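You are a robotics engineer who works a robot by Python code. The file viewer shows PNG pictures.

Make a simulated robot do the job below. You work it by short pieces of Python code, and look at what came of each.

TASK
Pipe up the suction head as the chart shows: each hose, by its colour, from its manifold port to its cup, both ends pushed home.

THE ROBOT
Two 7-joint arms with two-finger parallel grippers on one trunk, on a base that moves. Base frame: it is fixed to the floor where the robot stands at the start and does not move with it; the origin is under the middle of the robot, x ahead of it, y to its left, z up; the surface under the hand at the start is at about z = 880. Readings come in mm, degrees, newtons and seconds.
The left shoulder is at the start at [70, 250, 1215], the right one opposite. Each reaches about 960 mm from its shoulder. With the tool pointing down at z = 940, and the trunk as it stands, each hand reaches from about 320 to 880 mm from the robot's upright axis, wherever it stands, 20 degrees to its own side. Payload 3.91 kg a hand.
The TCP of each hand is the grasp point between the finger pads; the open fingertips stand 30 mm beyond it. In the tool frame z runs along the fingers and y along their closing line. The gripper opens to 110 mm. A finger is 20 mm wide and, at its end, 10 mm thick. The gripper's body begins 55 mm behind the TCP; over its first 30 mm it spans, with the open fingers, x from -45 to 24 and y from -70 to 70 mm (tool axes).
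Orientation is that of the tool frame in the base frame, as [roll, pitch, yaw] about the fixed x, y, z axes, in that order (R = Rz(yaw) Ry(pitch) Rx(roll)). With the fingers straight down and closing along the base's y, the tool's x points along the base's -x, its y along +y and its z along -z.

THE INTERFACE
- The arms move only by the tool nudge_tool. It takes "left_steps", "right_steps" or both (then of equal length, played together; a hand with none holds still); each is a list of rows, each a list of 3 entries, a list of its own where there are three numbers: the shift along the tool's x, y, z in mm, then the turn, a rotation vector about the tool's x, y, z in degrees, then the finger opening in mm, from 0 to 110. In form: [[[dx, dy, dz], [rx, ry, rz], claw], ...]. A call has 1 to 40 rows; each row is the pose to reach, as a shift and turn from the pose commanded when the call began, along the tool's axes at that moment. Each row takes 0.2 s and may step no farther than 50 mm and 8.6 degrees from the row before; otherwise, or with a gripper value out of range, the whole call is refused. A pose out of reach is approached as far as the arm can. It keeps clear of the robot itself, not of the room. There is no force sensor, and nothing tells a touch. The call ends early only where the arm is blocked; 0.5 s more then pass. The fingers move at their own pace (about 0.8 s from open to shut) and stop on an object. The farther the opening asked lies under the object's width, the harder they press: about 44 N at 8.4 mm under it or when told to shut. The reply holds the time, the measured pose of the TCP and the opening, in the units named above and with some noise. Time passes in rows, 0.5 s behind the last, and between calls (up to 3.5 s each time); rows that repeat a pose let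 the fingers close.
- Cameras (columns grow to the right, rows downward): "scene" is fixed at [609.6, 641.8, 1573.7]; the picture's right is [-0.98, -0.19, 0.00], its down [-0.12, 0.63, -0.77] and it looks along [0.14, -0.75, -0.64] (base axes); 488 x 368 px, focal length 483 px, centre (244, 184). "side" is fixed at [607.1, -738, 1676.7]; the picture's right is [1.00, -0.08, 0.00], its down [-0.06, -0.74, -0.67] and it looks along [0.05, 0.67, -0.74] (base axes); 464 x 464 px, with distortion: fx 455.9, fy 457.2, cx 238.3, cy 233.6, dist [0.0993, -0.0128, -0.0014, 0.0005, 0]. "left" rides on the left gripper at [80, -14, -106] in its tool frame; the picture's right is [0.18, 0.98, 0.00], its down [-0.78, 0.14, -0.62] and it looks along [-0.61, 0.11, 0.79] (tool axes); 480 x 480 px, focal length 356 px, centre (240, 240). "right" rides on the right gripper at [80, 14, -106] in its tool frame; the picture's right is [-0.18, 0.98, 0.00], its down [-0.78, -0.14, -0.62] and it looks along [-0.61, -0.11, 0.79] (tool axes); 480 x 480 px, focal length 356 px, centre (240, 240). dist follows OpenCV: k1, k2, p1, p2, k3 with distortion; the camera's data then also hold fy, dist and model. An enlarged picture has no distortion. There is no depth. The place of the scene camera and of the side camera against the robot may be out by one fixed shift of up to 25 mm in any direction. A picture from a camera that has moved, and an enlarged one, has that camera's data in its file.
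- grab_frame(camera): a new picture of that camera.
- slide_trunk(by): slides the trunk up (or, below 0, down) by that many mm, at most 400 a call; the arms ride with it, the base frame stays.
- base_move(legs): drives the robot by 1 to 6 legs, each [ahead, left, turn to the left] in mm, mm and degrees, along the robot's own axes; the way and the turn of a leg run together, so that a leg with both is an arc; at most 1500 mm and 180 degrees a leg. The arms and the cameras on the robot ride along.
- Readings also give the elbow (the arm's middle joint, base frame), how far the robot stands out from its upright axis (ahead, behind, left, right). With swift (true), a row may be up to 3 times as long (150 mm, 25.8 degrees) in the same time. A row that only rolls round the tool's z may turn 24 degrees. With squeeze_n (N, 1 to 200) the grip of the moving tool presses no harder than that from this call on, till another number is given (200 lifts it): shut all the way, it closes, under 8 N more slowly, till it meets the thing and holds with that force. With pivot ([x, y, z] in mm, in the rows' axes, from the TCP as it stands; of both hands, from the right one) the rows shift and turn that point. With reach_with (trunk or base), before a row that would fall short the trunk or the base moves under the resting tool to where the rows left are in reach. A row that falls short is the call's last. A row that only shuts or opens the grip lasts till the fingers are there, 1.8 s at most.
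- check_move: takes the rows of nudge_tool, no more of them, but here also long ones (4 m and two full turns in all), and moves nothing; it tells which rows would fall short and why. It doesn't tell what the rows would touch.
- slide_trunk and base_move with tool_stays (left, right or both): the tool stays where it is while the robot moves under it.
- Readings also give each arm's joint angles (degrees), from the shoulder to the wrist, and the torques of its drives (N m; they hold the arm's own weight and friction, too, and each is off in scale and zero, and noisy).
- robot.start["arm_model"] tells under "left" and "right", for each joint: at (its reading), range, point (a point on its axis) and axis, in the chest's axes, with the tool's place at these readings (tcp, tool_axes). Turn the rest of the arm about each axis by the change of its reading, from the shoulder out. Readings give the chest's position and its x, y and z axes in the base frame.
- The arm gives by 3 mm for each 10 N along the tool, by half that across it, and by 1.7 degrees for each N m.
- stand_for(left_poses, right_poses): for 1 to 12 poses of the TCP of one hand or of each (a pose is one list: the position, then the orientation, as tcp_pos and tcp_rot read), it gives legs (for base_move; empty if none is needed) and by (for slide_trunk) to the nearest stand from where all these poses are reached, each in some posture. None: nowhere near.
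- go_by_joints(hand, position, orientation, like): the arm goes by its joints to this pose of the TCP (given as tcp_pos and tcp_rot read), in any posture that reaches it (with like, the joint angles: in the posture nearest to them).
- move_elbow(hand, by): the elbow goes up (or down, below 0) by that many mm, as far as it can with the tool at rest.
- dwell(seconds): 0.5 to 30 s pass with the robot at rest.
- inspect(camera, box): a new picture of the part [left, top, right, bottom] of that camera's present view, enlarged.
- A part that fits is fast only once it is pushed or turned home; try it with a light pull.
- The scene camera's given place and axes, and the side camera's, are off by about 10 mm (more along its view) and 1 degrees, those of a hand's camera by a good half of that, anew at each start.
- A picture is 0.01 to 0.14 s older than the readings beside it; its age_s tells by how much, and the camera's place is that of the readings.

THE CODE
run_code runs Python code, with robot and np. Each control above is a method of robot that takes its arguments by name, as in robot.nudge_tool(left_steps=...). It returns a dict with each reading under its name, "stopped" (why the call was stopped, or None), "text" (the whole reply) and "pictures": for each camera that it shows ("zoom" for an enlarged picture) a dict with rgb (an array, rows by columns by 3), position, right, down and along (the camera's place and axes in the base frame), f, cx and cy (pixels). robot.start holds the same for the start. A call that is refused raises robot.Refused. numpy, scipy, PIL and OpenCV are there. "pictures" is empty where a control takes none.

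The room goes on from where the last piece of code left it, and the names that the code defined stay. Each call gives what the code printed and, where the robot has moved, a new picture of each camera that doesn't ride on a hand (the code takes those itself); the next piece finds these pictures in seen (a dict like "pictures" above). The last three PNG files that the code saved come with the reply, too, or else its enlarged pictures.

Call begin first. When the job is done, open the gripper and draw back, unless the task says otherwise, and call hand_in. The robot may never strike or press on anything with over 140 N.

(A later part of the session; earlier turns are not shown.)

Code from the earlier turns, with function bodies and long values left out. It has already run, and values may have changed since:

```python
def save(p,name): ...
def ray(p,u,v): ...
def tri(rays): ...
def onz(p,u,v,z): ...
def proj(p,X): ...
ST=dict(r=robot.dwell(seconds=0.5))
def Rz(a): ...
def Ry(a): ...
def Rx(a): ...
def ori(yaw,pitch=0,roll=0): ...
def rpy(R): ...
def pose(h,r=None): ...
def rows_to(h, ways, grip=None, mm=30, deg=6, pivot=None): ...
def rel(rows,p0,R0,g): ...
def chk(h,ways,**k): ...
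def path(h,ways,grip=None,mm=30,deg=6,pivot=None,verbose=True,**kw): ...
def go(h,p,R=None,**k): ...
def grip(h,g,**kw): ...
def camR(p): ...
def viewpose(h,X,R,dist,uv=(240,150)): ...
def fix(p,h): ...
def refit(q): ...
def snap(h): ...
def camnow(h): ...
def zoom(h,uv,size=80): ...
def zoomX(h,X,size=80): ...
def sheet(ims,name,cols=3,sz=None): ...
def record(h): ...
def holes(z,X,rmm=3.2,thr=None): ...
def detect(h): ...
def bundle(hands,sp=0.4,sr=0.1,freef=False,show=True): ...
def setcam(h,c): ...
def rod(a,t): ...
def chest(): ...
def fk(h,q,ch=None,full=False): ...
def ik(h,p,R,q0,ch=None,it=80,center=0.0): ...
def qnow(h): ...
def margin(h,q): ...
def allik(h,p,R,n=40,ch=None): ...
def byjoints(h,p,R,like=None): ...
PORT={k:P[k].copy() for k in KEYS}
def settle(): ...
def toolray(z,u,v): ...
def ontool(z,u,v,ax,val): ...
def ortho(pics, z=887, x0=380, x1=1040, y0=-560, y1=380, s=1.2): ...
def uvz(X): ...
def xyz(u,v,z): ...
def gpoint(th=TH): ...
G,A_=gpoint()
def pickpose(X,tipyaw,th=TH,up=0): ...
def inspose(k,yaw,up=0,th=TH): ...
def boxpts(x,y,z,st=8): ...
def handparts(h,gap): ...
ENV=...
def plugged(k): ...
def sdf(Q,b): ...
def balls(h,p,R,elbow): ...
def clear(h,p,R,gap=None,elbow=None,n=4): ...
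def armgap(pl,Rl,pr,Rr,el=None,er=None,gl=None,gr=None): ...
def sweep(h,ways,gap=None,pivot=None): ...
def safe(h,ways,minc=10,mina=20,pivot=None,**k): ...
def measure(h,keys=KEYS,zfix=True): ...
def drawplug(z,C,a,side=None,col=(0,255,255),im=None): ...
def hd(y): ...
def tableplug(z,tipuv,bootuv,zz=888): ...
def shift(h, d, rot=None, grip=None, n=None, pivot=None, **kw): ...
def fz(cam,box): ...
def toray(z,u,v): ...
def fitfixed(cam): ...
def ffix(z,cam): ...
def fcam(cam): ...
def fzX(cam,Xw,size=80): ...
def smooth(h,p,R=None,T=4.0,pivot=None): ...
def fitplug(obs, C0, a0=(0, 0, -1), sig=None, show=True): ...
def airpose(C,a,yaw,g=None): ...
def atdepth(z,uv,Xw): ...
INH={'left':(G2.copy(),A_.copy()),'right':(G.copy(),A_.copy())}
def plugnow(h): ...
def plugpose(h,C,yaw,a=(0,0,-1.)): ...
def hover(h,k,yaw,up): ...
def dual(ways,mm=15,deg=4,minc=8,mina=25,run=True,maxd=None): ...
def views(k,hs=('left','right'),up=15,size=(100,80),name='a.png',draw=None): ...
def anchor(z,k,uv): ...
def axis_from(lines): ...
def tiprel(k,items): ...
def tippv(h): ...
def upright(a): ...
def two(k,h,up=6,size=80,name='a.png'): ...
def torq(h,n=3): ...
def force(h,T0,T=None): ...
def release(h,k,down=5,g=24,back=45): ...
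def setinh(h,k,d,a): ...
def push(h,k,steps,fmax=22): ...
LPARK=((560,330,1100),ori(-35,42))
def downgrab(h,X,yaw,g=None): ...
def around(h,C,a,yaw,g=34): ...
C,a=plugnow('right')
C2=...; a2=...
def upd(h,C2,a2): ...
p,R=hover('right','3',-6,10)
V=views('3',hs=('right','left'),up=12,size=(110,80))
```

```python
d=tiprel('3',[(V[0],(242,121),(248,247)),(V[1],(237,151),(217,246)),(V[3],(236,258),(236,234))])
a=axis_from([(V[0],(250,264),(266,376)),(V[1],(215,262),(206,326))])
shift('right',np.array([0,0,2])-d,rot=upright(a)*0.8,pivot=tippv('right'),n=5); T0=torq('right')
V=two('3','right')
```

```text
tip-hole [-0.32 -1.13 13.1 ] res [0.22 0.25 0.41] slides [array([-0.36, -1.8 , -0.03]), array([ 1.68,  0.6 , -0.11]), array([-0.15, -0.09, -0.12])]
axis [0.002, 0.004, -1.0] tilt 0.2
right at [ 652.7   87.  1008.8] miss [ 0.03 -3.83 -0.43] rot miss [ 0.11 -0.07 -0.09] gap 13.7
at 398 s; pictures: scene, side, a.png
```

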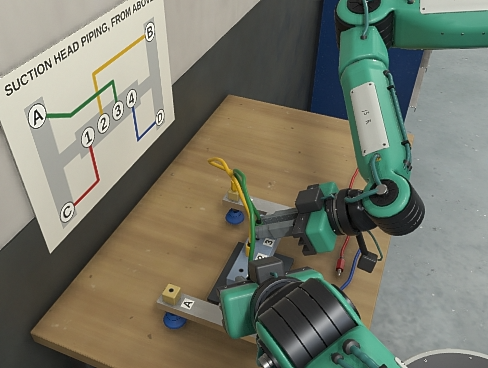

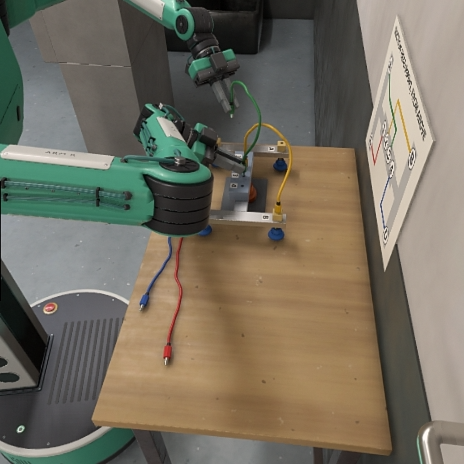

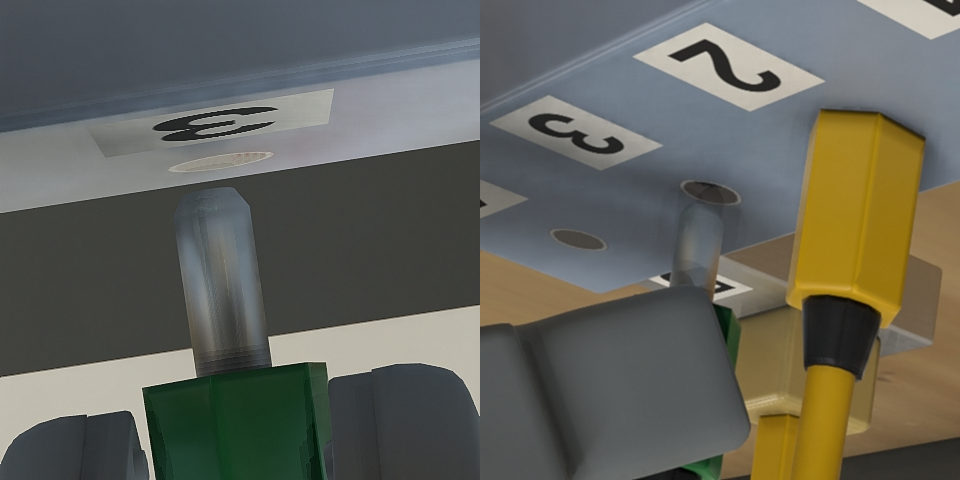

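```python
d=tiprel('3',[(V[0],(221,162),(210,189)),(V[1],(230,193),(223,206))])
shift('right',np.array([-d[0]*0.8,-d[1]*0.8,-d[2]+1]),n=3); T0=torq('right'); V=two('3','right')
```

```text
tip-hole [-0.37 -1.05  1.78] res [0.12 0.12] slides [array([0.11, 0.51, 0.08]), array([ 1.8 ,  0.65, -0.14])]
right at [ 652.1   89.6 1009.1] miss [-0.9   1.56  0.78] rot miss [0. 0. 0.] gap 13.7
at 401 s; pictures: scene, side, a.png
```

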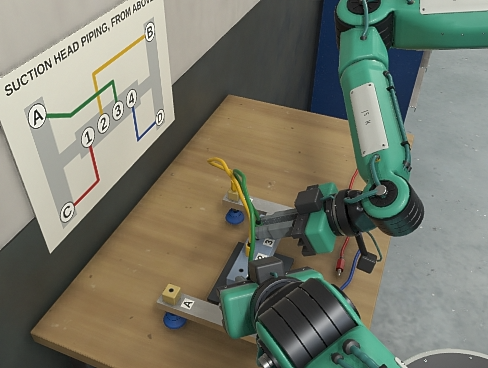

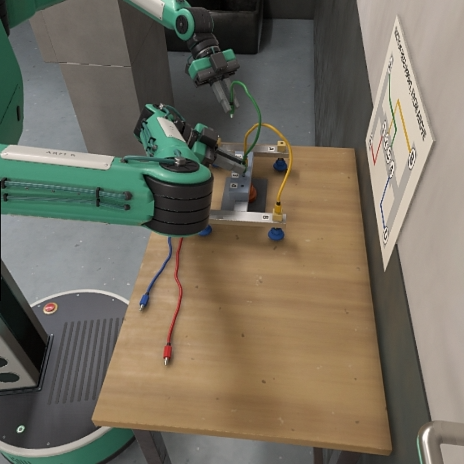

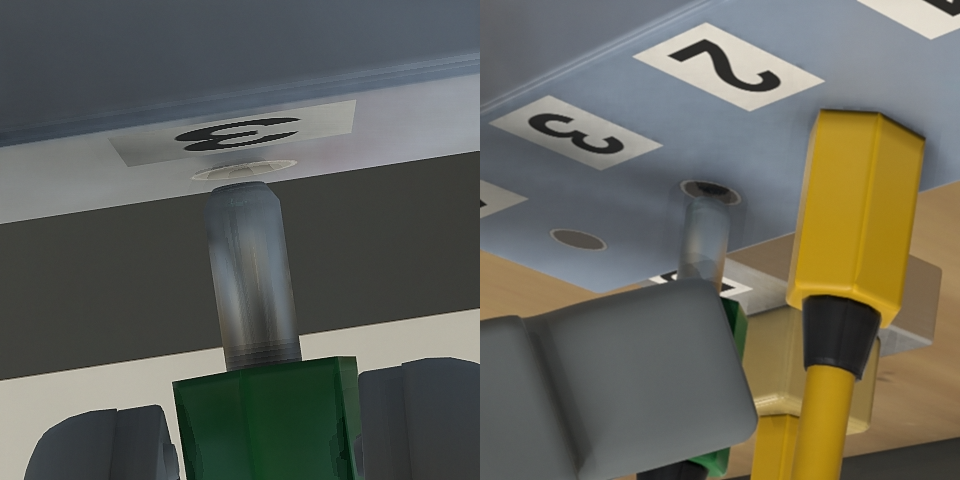

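```python
shift('right',[0,0.3,-1],n=1)
ims=push('right','3',[6,7,5,3],14)
```

```text
right at [ 652.4   90.3 1007.6] miss [ 0.2  0.4 -0.5] rot miss [-0.05  0.   -0.09] gap 13.7 
right at [ 651.9   90.4 1003.1] miss [-0.5  0.1  1.5] rot miss [ 0.03 -0.2  -0.11] gap 13.7 
F [ 0.57  0.13 -3.49]
right at [651.3  90.3 997.1] miss [-0.6 -0.1  1. ] rot miss [ 0.02 -0.3   0.09] gap 13.7 
F [ 0.25  1.16 -7.91]
right at [652.5  90.2 992.4] miss [ 1.2 -0.1  0.4] rot miss [-0.15  0.01 -0.26] gap 13.7 
F [  2.49   2.75 -10.15]
right at [651.7  91.5 992.3] miss [-0.8  1.3  3. ] rot miss [-0.   -0.5  -0.01] gap 13.7 
F [  0.22   4.44 -14.49]
at 412 s; pictures: scene, side, a.png
```

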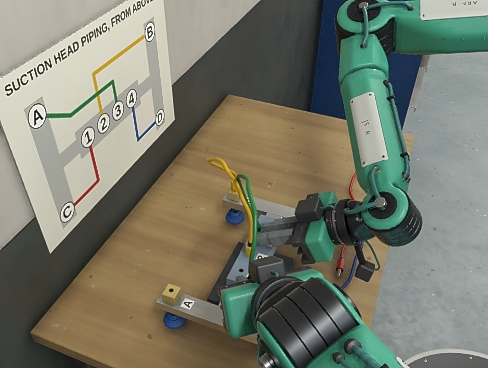

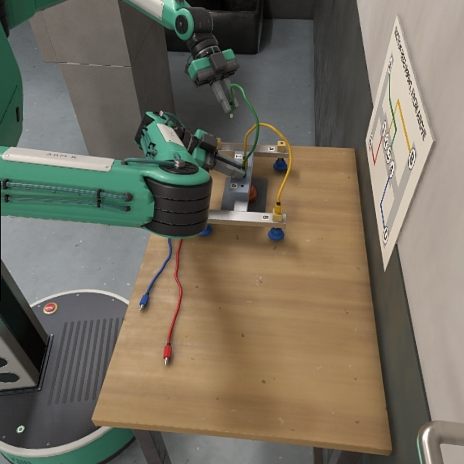

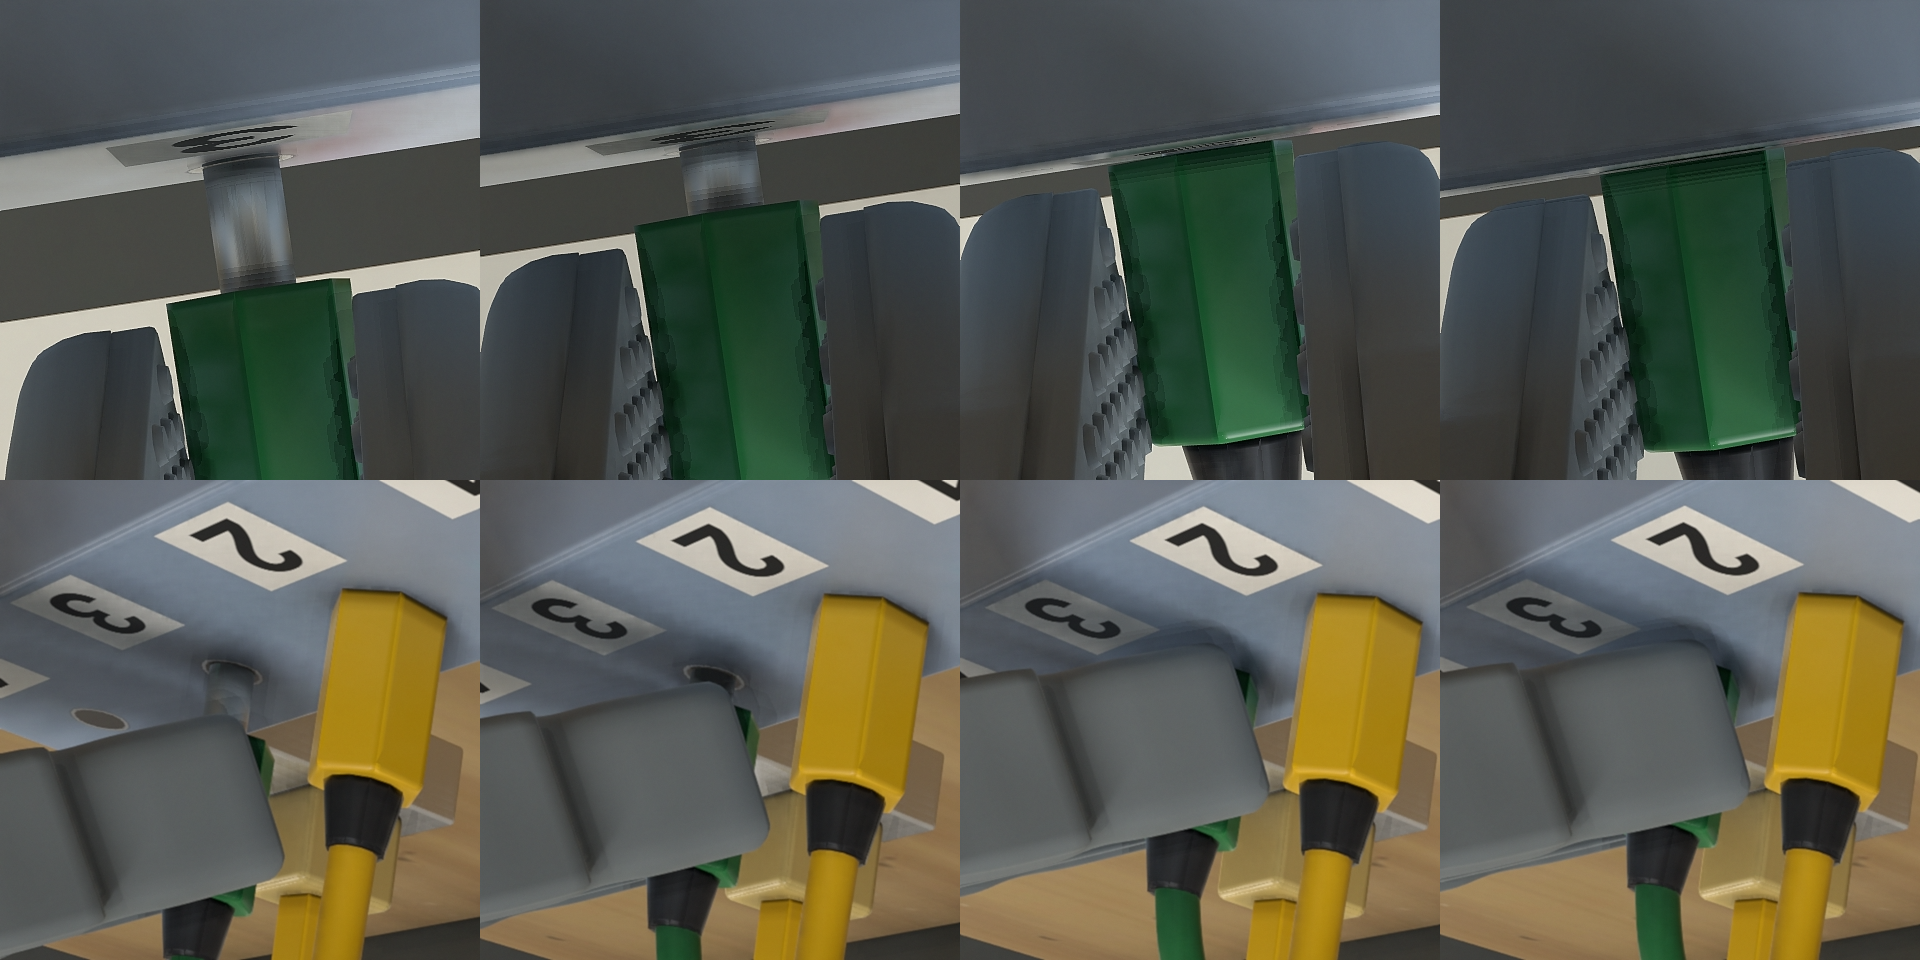

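```python
ims=push('right','3',[-8,-2.5],20)
```

```text
right at [652.1  91.  992.8] miss [ 0.4 -0.5 -7.5] rot miss [-0.03  1.21  0.04] gap 13.7 
F [0.44 2.61 3.46]
right at [652.4  91.  993.3] miss [ 0.3  0.  -2. ] rot miss [-0.    0.5   0.11] gap 13.7 
F [ 1.44  2.17 10.09]
at 418 s; pictures: scene, side, a.png
```

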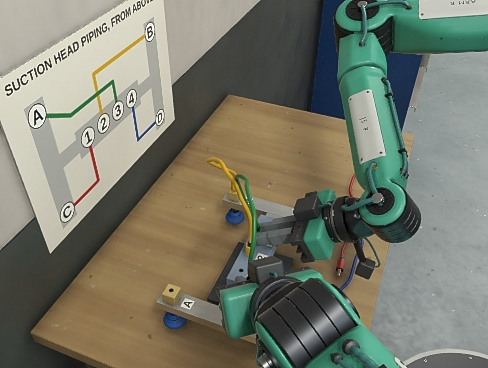

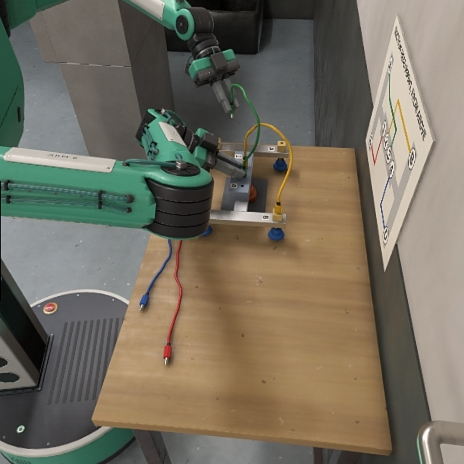

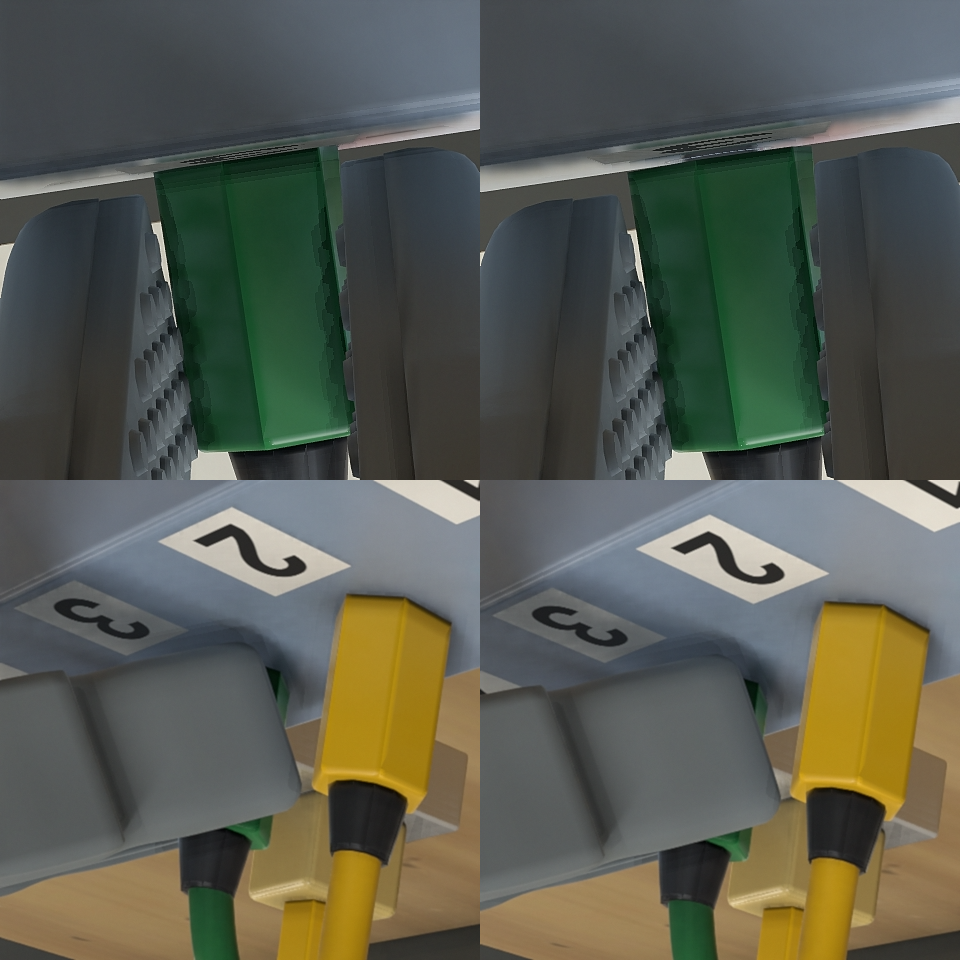

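```python
release('right','3',down=4.5,g=21,back=55)
R=ori(20,48); p=viewpose('right',PORT['A'],R,345,(240,130)); print(p,uvz(p))
t,R0_=pose('right')
safe('right',[(t+[-25,0,25],R0_),(p,R)],grip=None,mina=15); grip('right',60)
safe('left',[plugpose('left',(740,240,1040),-62),hover('left','A',-62,12)],mm=10,minc=8); ST['r']=robot.dwell(seconds=1)
V=views('A',hs=('left','right'),up=12,size=(110,80))
```

```text
right at [652.3  90.3 992.8] miss [-0.4  0.   4.2] rot miss [-0.01 -0.6  -0.31] gap 13.7 
right gap 21.2 None
right at [ 606.8   96.6 1019.5] miss [2.61 1.42 0.74] rot miss [ 0.05 -0.    0.09] gap 21.2 
[ 621.53  157.63 1080.07] [ -69.28   41.18 1080.07]
clear (30.5, 'tip', 'yhose', 6) arms 37.4
right at [ 620.6  155.6 1081.1] err 2.5 mm 0.2 deg gap 21.2 q [89.7, 9.2, -99.0, 112.2, 37.4, -79.5, 92.0] elbow [550.3, -258.0, 1264.8]
right gap 60.6 None
clear (27.8, 'tip', 'blkA', 7) arms 40.7
left at [ 781.1  229.1 1015.9] err 2.4 mm 0.3 deg gap 12.7 q [73.5, 49.0, -85.1, 89.5, 105.6, -37.3, -35.6] elbow [416.2, 576.8, 1195.6]
at 429 s; pictures: scene, side, a.png
```

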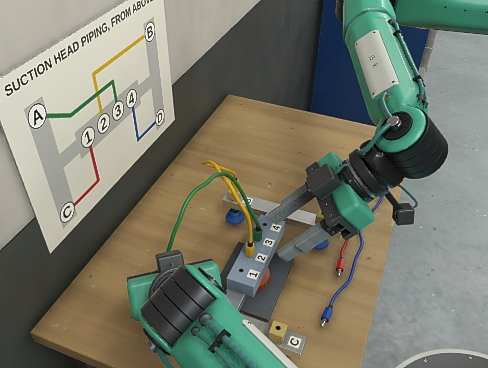

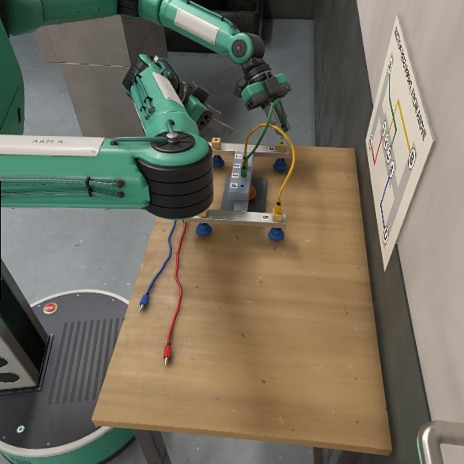

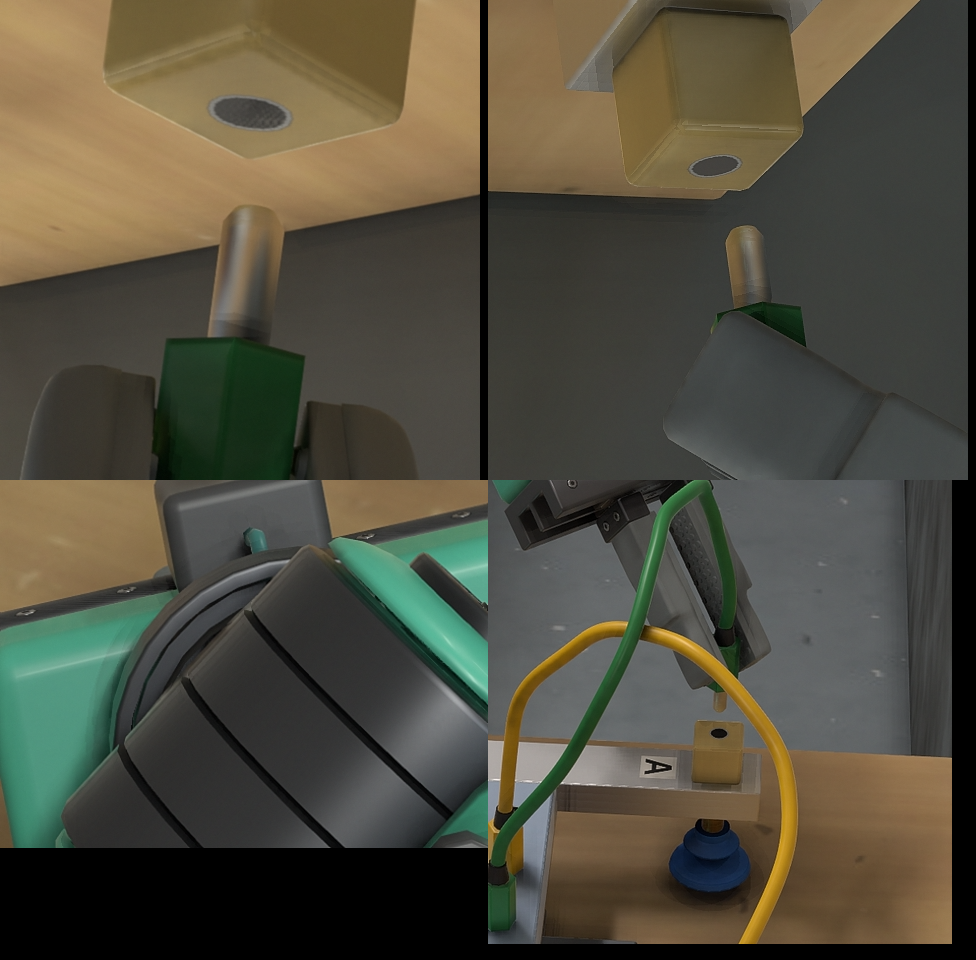

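```python
d=tiprel('A',[(V[0],(250,113),(254,211)),(V[1],(227,166),(255,229)),(V[3],(231,253),(232,228))])
a=axis_from([(V[0],(252,230),(239,335)),(V[1],(257,243),(264.5,302))])
shift('left',np.array([0,0,2])-d,rot=upright(a)*0.8,pivot=tippv('left'),n=5); T0=torq('left')
V=two('A','left')
```

```text
tip-hole [ 0.09  3.17 10.57] res [0.19 0.32 0.45] slides [array([0.46, 0.04, 0.51]), array([-0.13,  0.53,  0.06]), array([0.09, 0.02, 0.05])]
axis [-0.011, 0.009, -1.0] tilt 0.8
left at [ 781.3  224.4 1007.1] miss [ 0.77 -1.94 -0.25] rot miss [-0.08 -0.04  0.01] gap 12.7
at 432 s; pictures: scene, side, a.png
```

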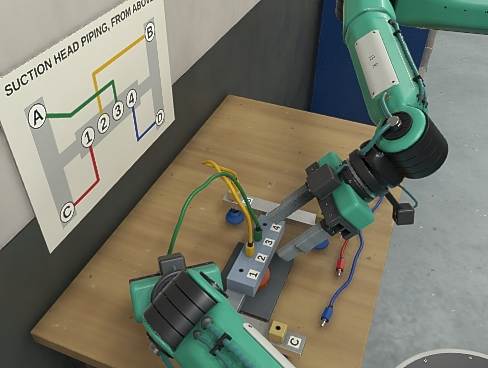

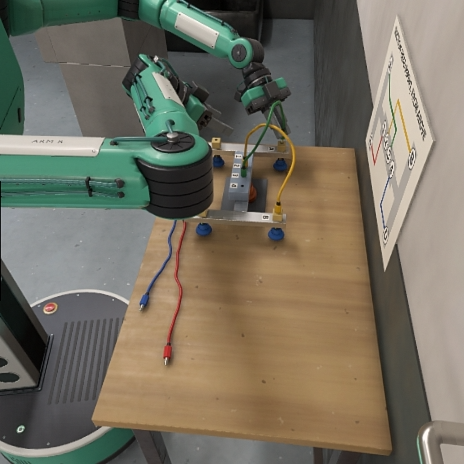

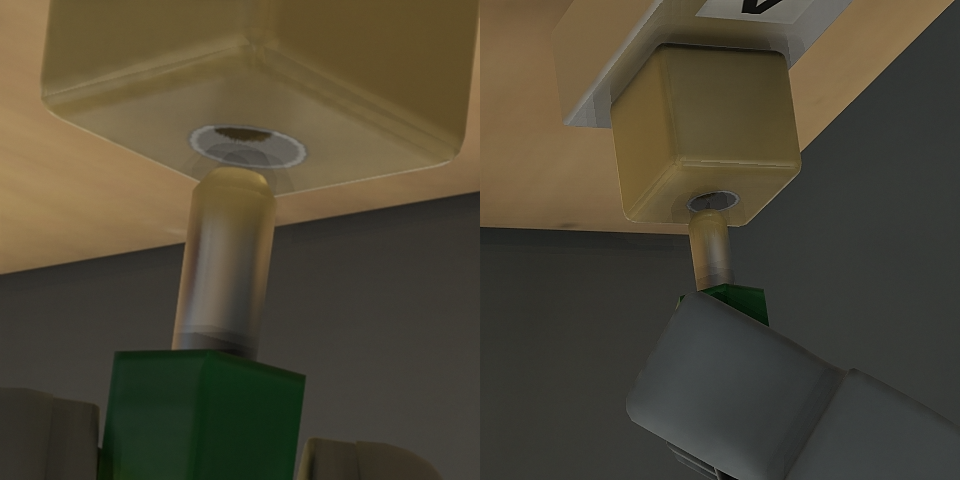

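```python
d=tiprel('A',[(V[0],(248,146),(236,174)),(V[1],(233,202),(226,213))])
shift('left',np.array([-d[0]*0.8,-d[1]*0.8,-d[2]+1]),n=3); T0=torq('left'); V=two('A','left')
```

```text
tip-hole [ 0.16 -1.32  1.66] res [0. 0.] slides [array([0.32, 0.02, 0.45]), array([-0.13,  0.53,  0.06])]
left at [ 781.9  224.8 1005.9] miss [ 0.73 -0.85 -0.44] rot miss [0. 0. 0.] gap 12.8
at 435 s; pictures: scene, side, a.png
```

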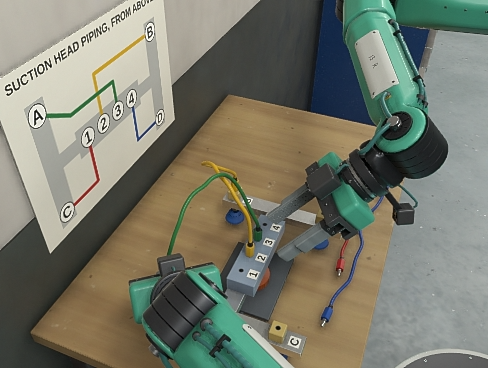

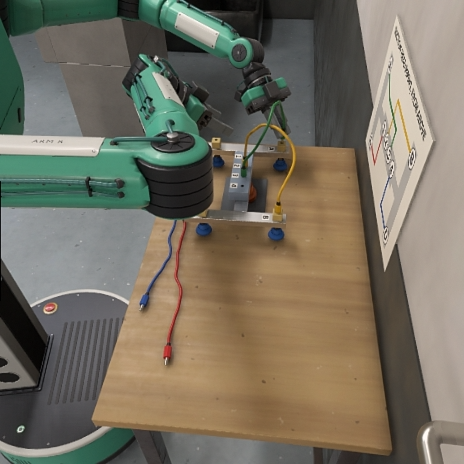

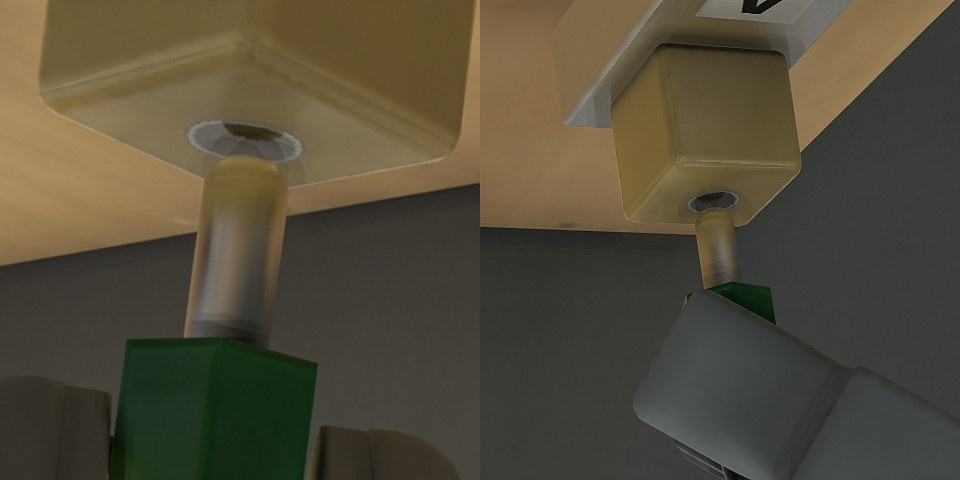

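```python
ims=push('left','A',[7,7,6,4],14)
```

```text
left at [ 781.3  226.1 1000.9] miss [-0.6  1.3  1.9] rot miss [-0.09 -0.05 -0.  ] gap 12.7 
F [ 1.42 -0.25 -3.67]
left at [780.4 225.9 996. ] miss [-0.9 -0.2  2.1] rot miss [ 0.06 -0.11 -0.15] gap 12.7 
F [ 2.34 -1.1  -6.98]
left at [781.8 227.4 992.1] miss [1.4 1.5 2.1] rot miss [-0.15  0.07 -0.05] gap 12.7 
F [ 4.1  -1.13 -8.61]
left at [779.9 225.7 992.4] miss [-1.9 -1.7  4.3] rot miss [-0.24 -0.2  -0.02] gap 12.7 
F [  4.81  -1.53 -16.19]
at 446 s; pictures: scene, side, a.png
```

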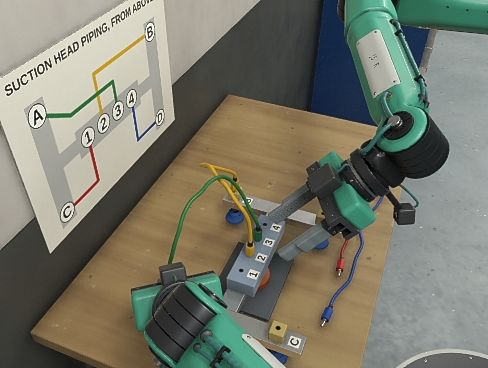

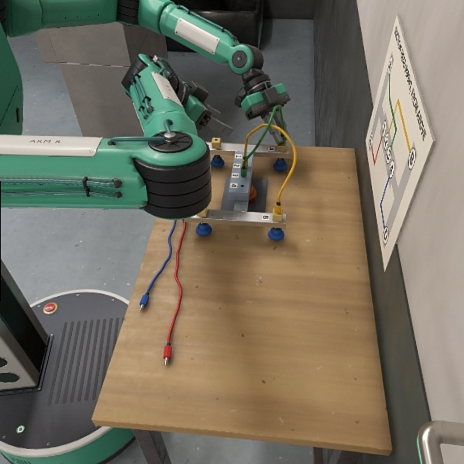

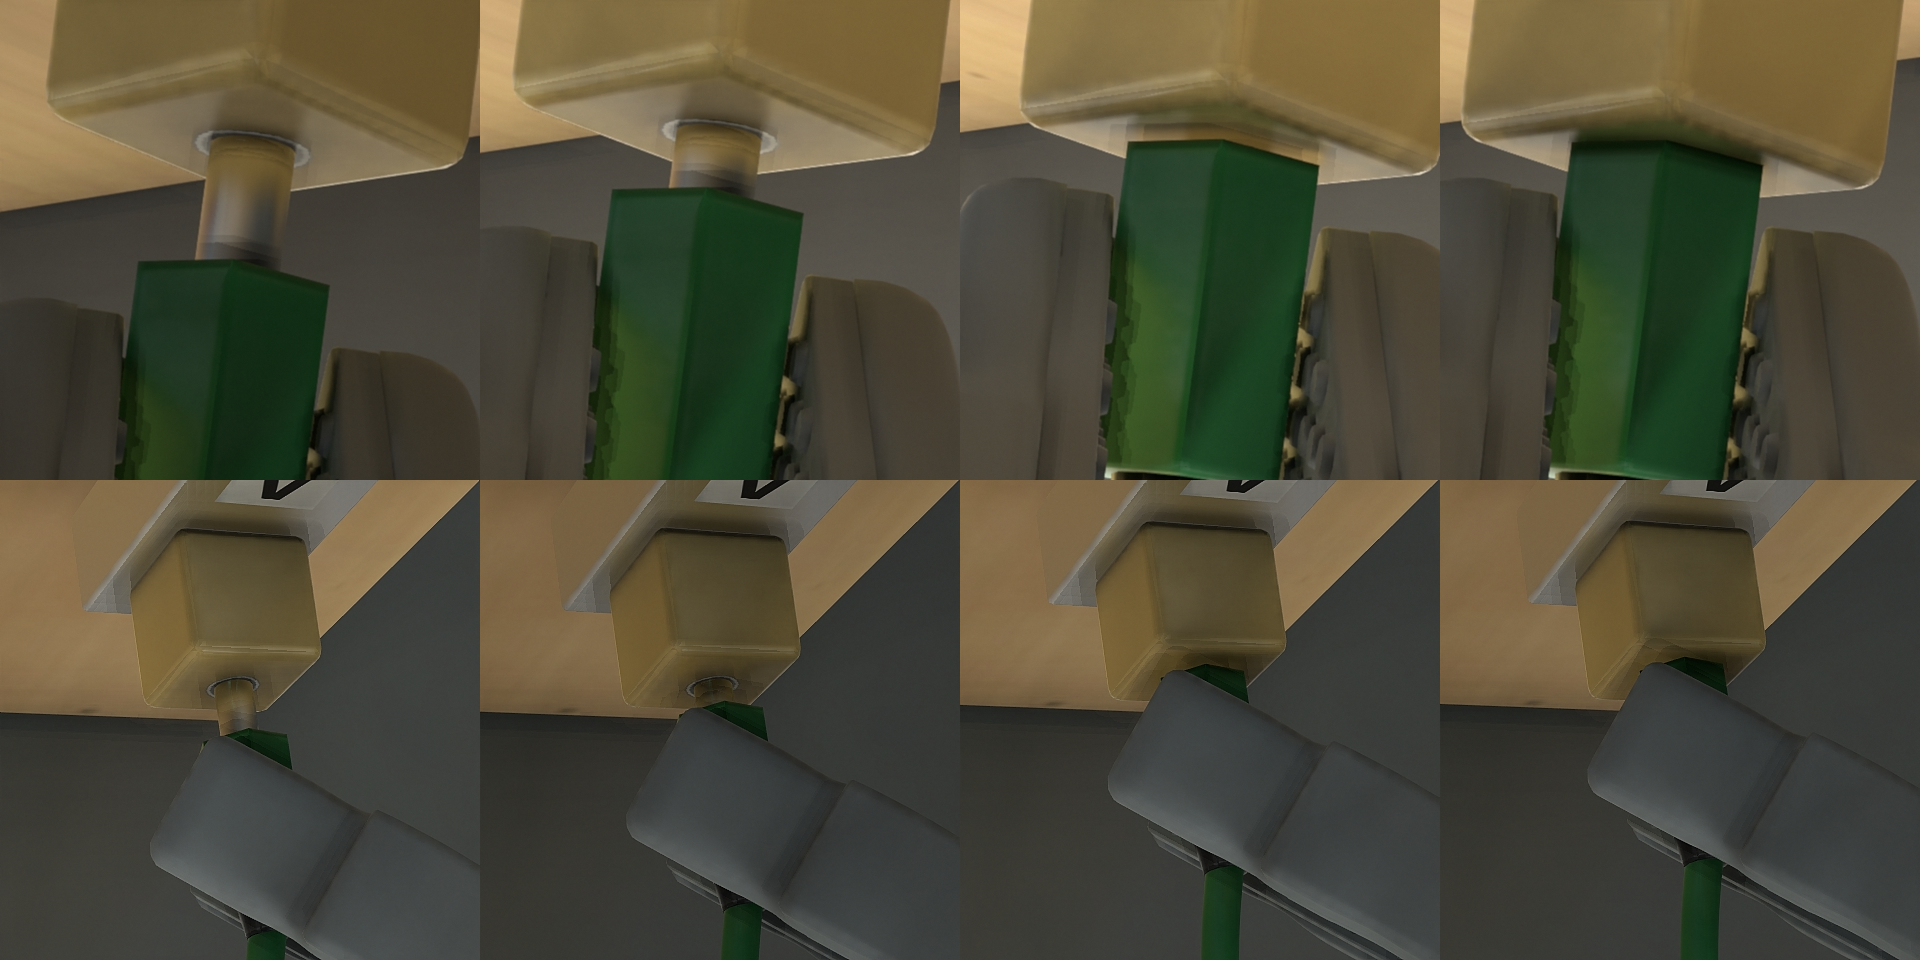

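```python
ims=push('left','A',[-1.5*0-9,-3],20)
```

```text
left at [780.3 225.4 992.6] miss [ 0.4 -0.3 -8.8] rot miss [ 0.41  0.5  -0.11] gap 12.7 
F [2.35 1.5  1.31]
left at [780.3 225.2 992.7] miss [ 0.1 -0.2 -2.9] rot miss [0.32 0.24 0.12] gap 12.7 
F [ 2.24  0.27 10.43]
at 452 s; pictures: scene, side, a.png
```

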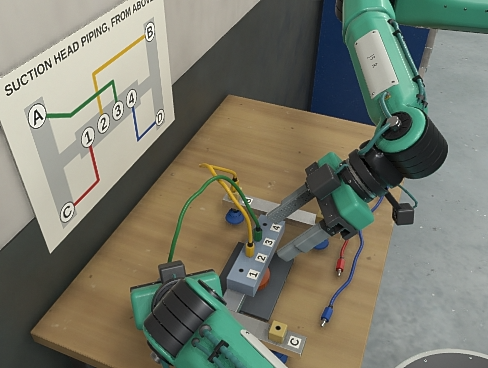

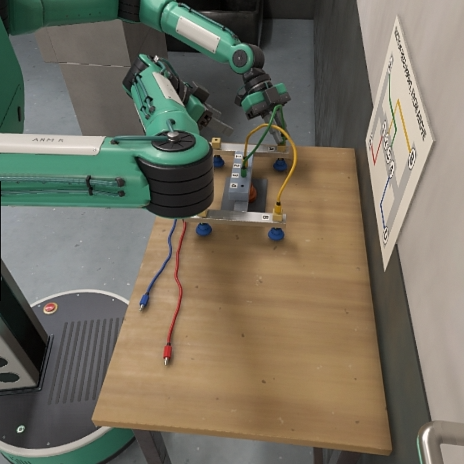

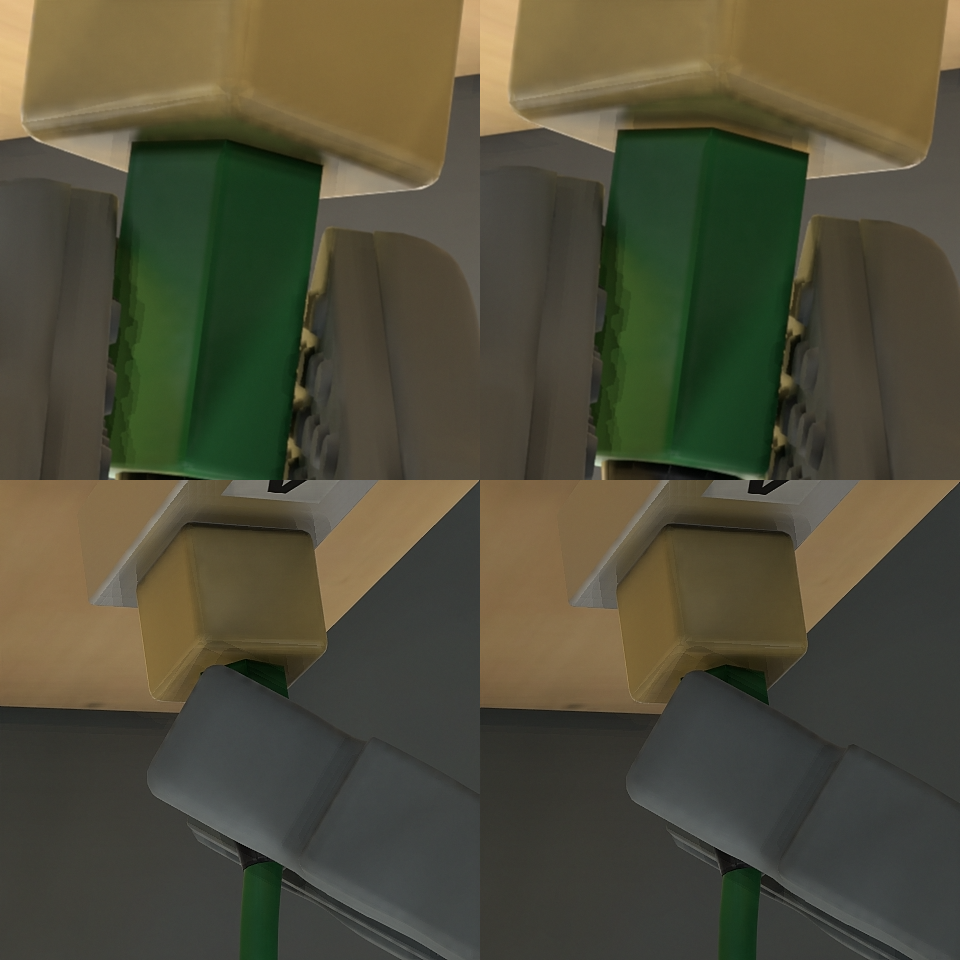

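```python
shift('left',[0,0,-10],n=4); release('left','A',down=-5,g=26,back=50)
ENV['ghose']=((-5,100),(-25,135),(1030,1140))
t,R=pose('right'); safe('right',[(t+[-50,-60,10],R),((540,-150,1090),ori(50,20))],grip=40)
t,R=pose('left'); safe('left',[(t+[-60,70,20],R),LPARK],minc=-30)
X=np.array([496.5,-311,888.]); ty=-96
w=[((510,-270,1040),ori(75,-15)),pickpose(X,ty,up=40)]
safe('right',w,grip=36); settle()
z=zoomX('right',X,120); sheet([drawplug(z,X,hd(ty)),snap('right')],'a.png')
```

```text
left at [780.6 225.6 991.6] miss [-0.2  0.4  9.8] rot miss [-0.62 -0.33 -0.2 ] gap 12.7 
left at [780.7 225.4 991.7] miss [ 0.1 -0.2 -4.9] rot miss [0.24 0.2  0.02] gap 12.7 
left gap 26.1 None
left at [ 762.3  260.  1021.7] miss [-0.65 -0.6   0.47] rot miss [0. 0. 0.] gap 26.1 
clear (33.1, 'tip', 'yhose', 0) arms 95.6
right at [ 540.6 -150.  1088.7] err 1.4 mm 0.3 deg gap 40.0 q [103.9, 59.3, -105.9, 133.3, 83.5, -63.9, 25.6] elbow [368.1, -545.9, 1315.7]
clear (12.0, 'finger', 'ghose', 0) arms 385.9
left at [ 561.4  331.5 1098.9] err 2.3 mm 0.1 deg gap 26.1 q [77.3, 83.6, -82.5, 136.1, 69.4, -47.9, 24.0] elbow [214.2, 686.3, 1259.6]
clear (41.5, 'tip', 'table', 11) arms 391.9
right at [ 496.1 -292.   952.8] err 2.8 mm 0.2 deg gap 36.3 q [96.2, 44.7, -128.9, 124.0, 71.7, -99.2, -1.4] elbow [445.0, -481.6, 1296.5]
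at 466 s; pictures: scene, side, a.png
```

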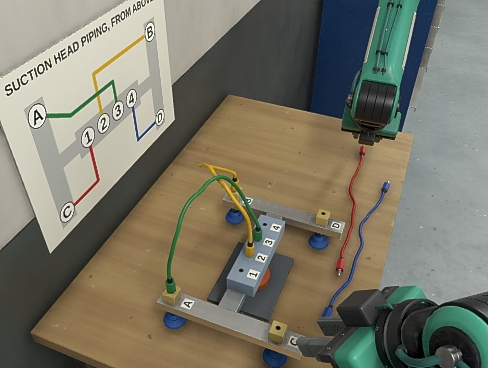

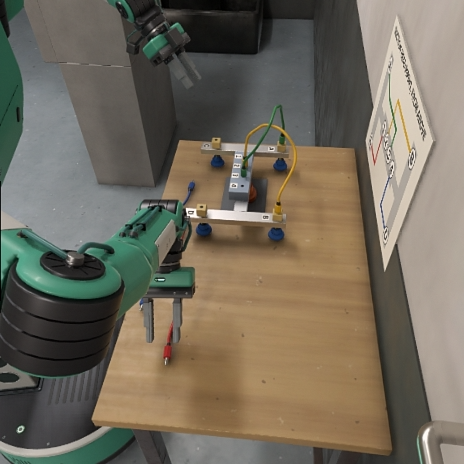

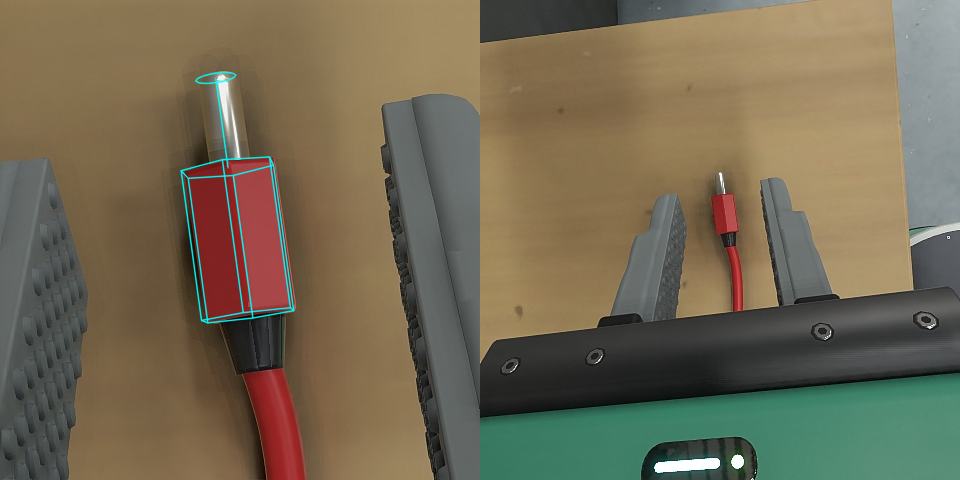

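```python
X,ty=tableplug(z,(220,76),(259,371))
go('right',*pickpose(X,ty,up=12),mm=10,grip=30); settle()
downgrab('right',X-0.5*hd(ty),ty)
```

```text
plug [ 495.95 -310.87  888.  ] yaw -96.3 len 44.0
right at [ 498.7 -294.7  922.8] err 2.4 mm 0.3 deg gap 30.3 q [92.8, 43.7, -129.7, 121.2, 69.2, -97.1, -1.2] elbow [450.5, -480.1, 1275.5]
[(1.5, 'tip', 'table'), (14.6, 'finger', 'table'), (54.1, 'body', 'table'), (96.2, 'arm', 'table')]
right at [ 498.5 -290.3  911.5] miss [0.48 1.74 0.09] rot miss [ 0.03  0.23 -0.32] gap 30.3 
right gap 13.4 None
at 471 s; pictures: scene, side, a.png
```

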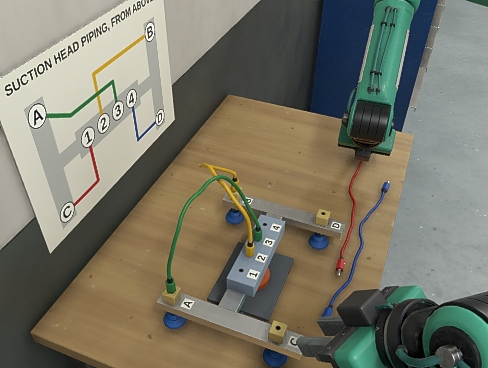

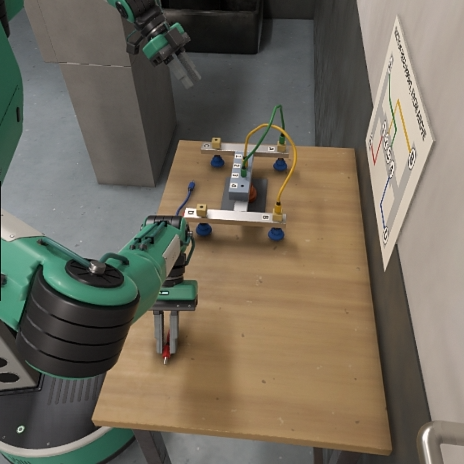

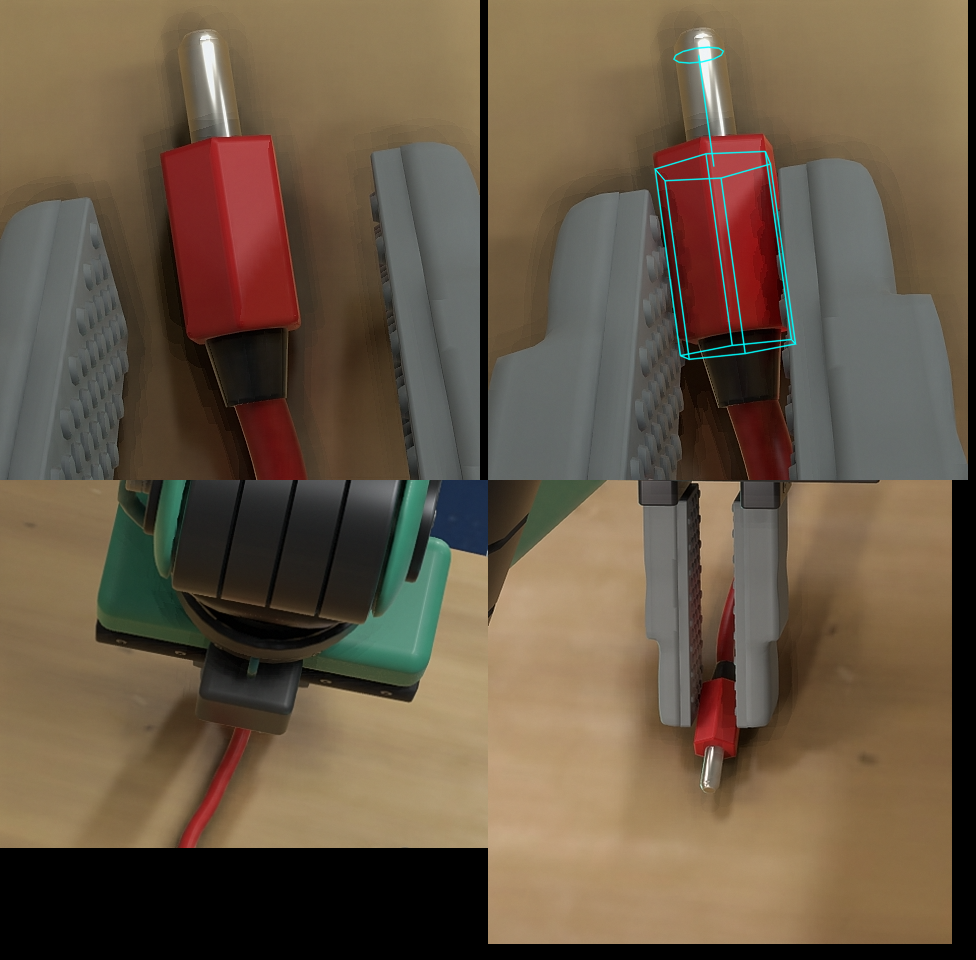

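```python
grip('right',24); shift('right',1.7*hd(ty)+[-0.4,0,-0.5],n=2); settle(); grip('right',0); settle()
t,R=pose('right'); z=zoomX('right',X,120); sheet([drawplug(z,t+R@G,R@A_,R[:,1]),fzX('side',X)],'a.png')
```

```text
right gap 24.1 None
right at [ 497.7 -292.3  910.3] miss [ 0.09 -0.71  0.8 ] rot miss [0. 0. 0.] gap 24.1 
right gap 12.9 None
at 474 s; pictures: scene, side, a.png
```

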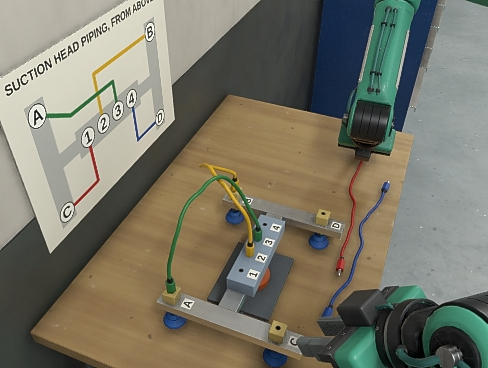

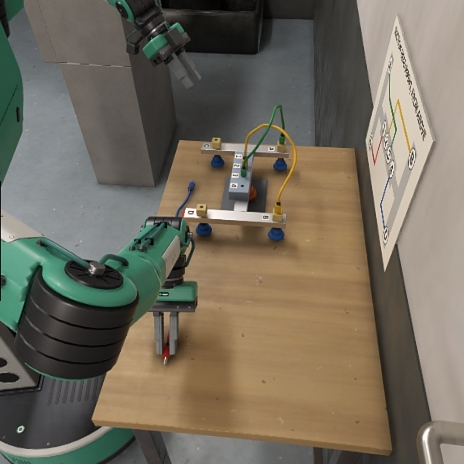

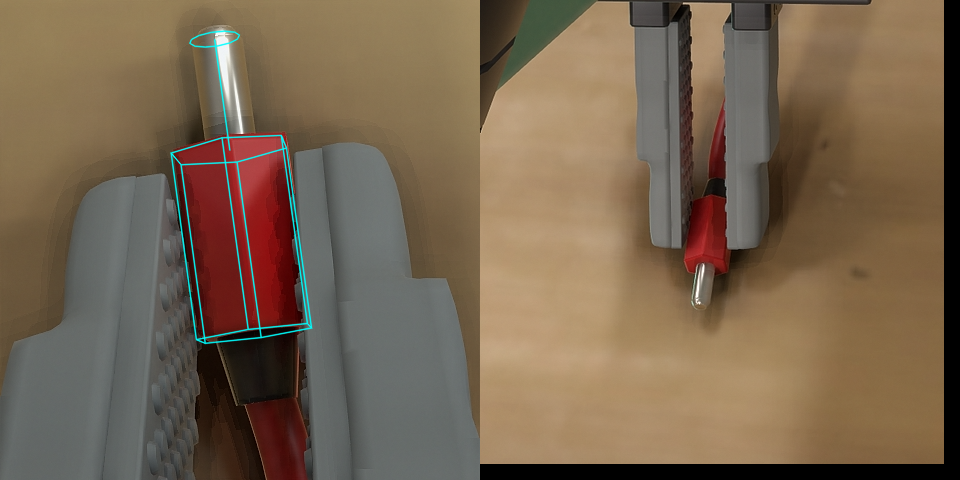

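```python
t,R=pose('right')
ok=safe('right',[(t+[0,0,20],R),((495,-390,960),ori(84,-32))],minc=-1,mm=10,deg=3)
a1=fzX('scene',(520,-20,888),160)
if ok: safe('right',[((530,-400,1080),ori(80,-20)),((560,-370,1200),ori(75,-10)),((575,-330,1290),ori(70,0))],mm=12,deg=4)
sheet([a1],'a.png')
```

```text
clear (20.3, 'tip', 'table', 0) arms 394.7
right at [ 492.  -389.2  961.4] err 3.4 mm 0.4 deg gap 12.9 q [96.2, 66.8, -124.7, 125.3, 62.4, -95.3, -20.6] elbow [322.4, -571.8, 1281.9]
clear (66.9, 'tip', 'table', 0) arms 511.4
right at [ 574.4 -330.2 1289.3] err 0.9 mm 0.3 deg gap 12.9 q [123.6, 65.5, -99.2, 108.0, 110.3, -105.7, -25.6] elbow [304.0, -567.0, 1372.0]
at 484 s; pictures: scene, side, a.png
```

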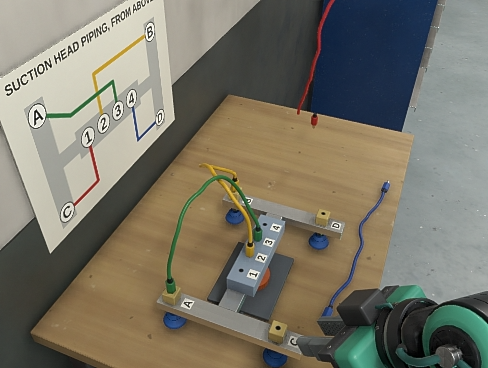

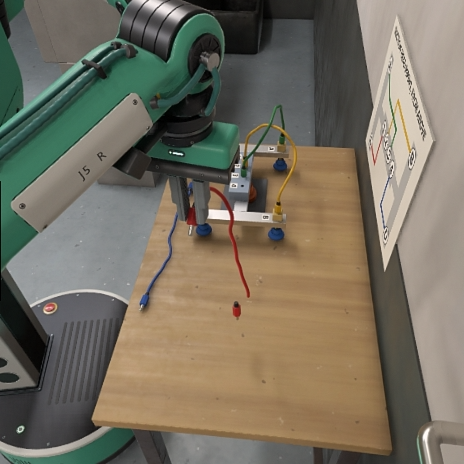

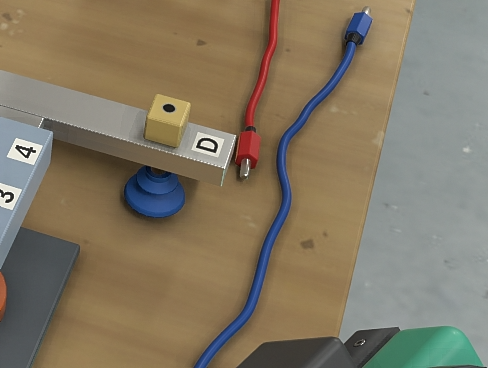

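```python
ST['r']=robot.dwell(seconds=25)
Xh=np.array([615,-235,965.]); sheet([fzX('scene',Xh,120),fzX('side',Xh,120)],'a.png')
```

```text
at 512 s; pictures: scene, side, a.png
```

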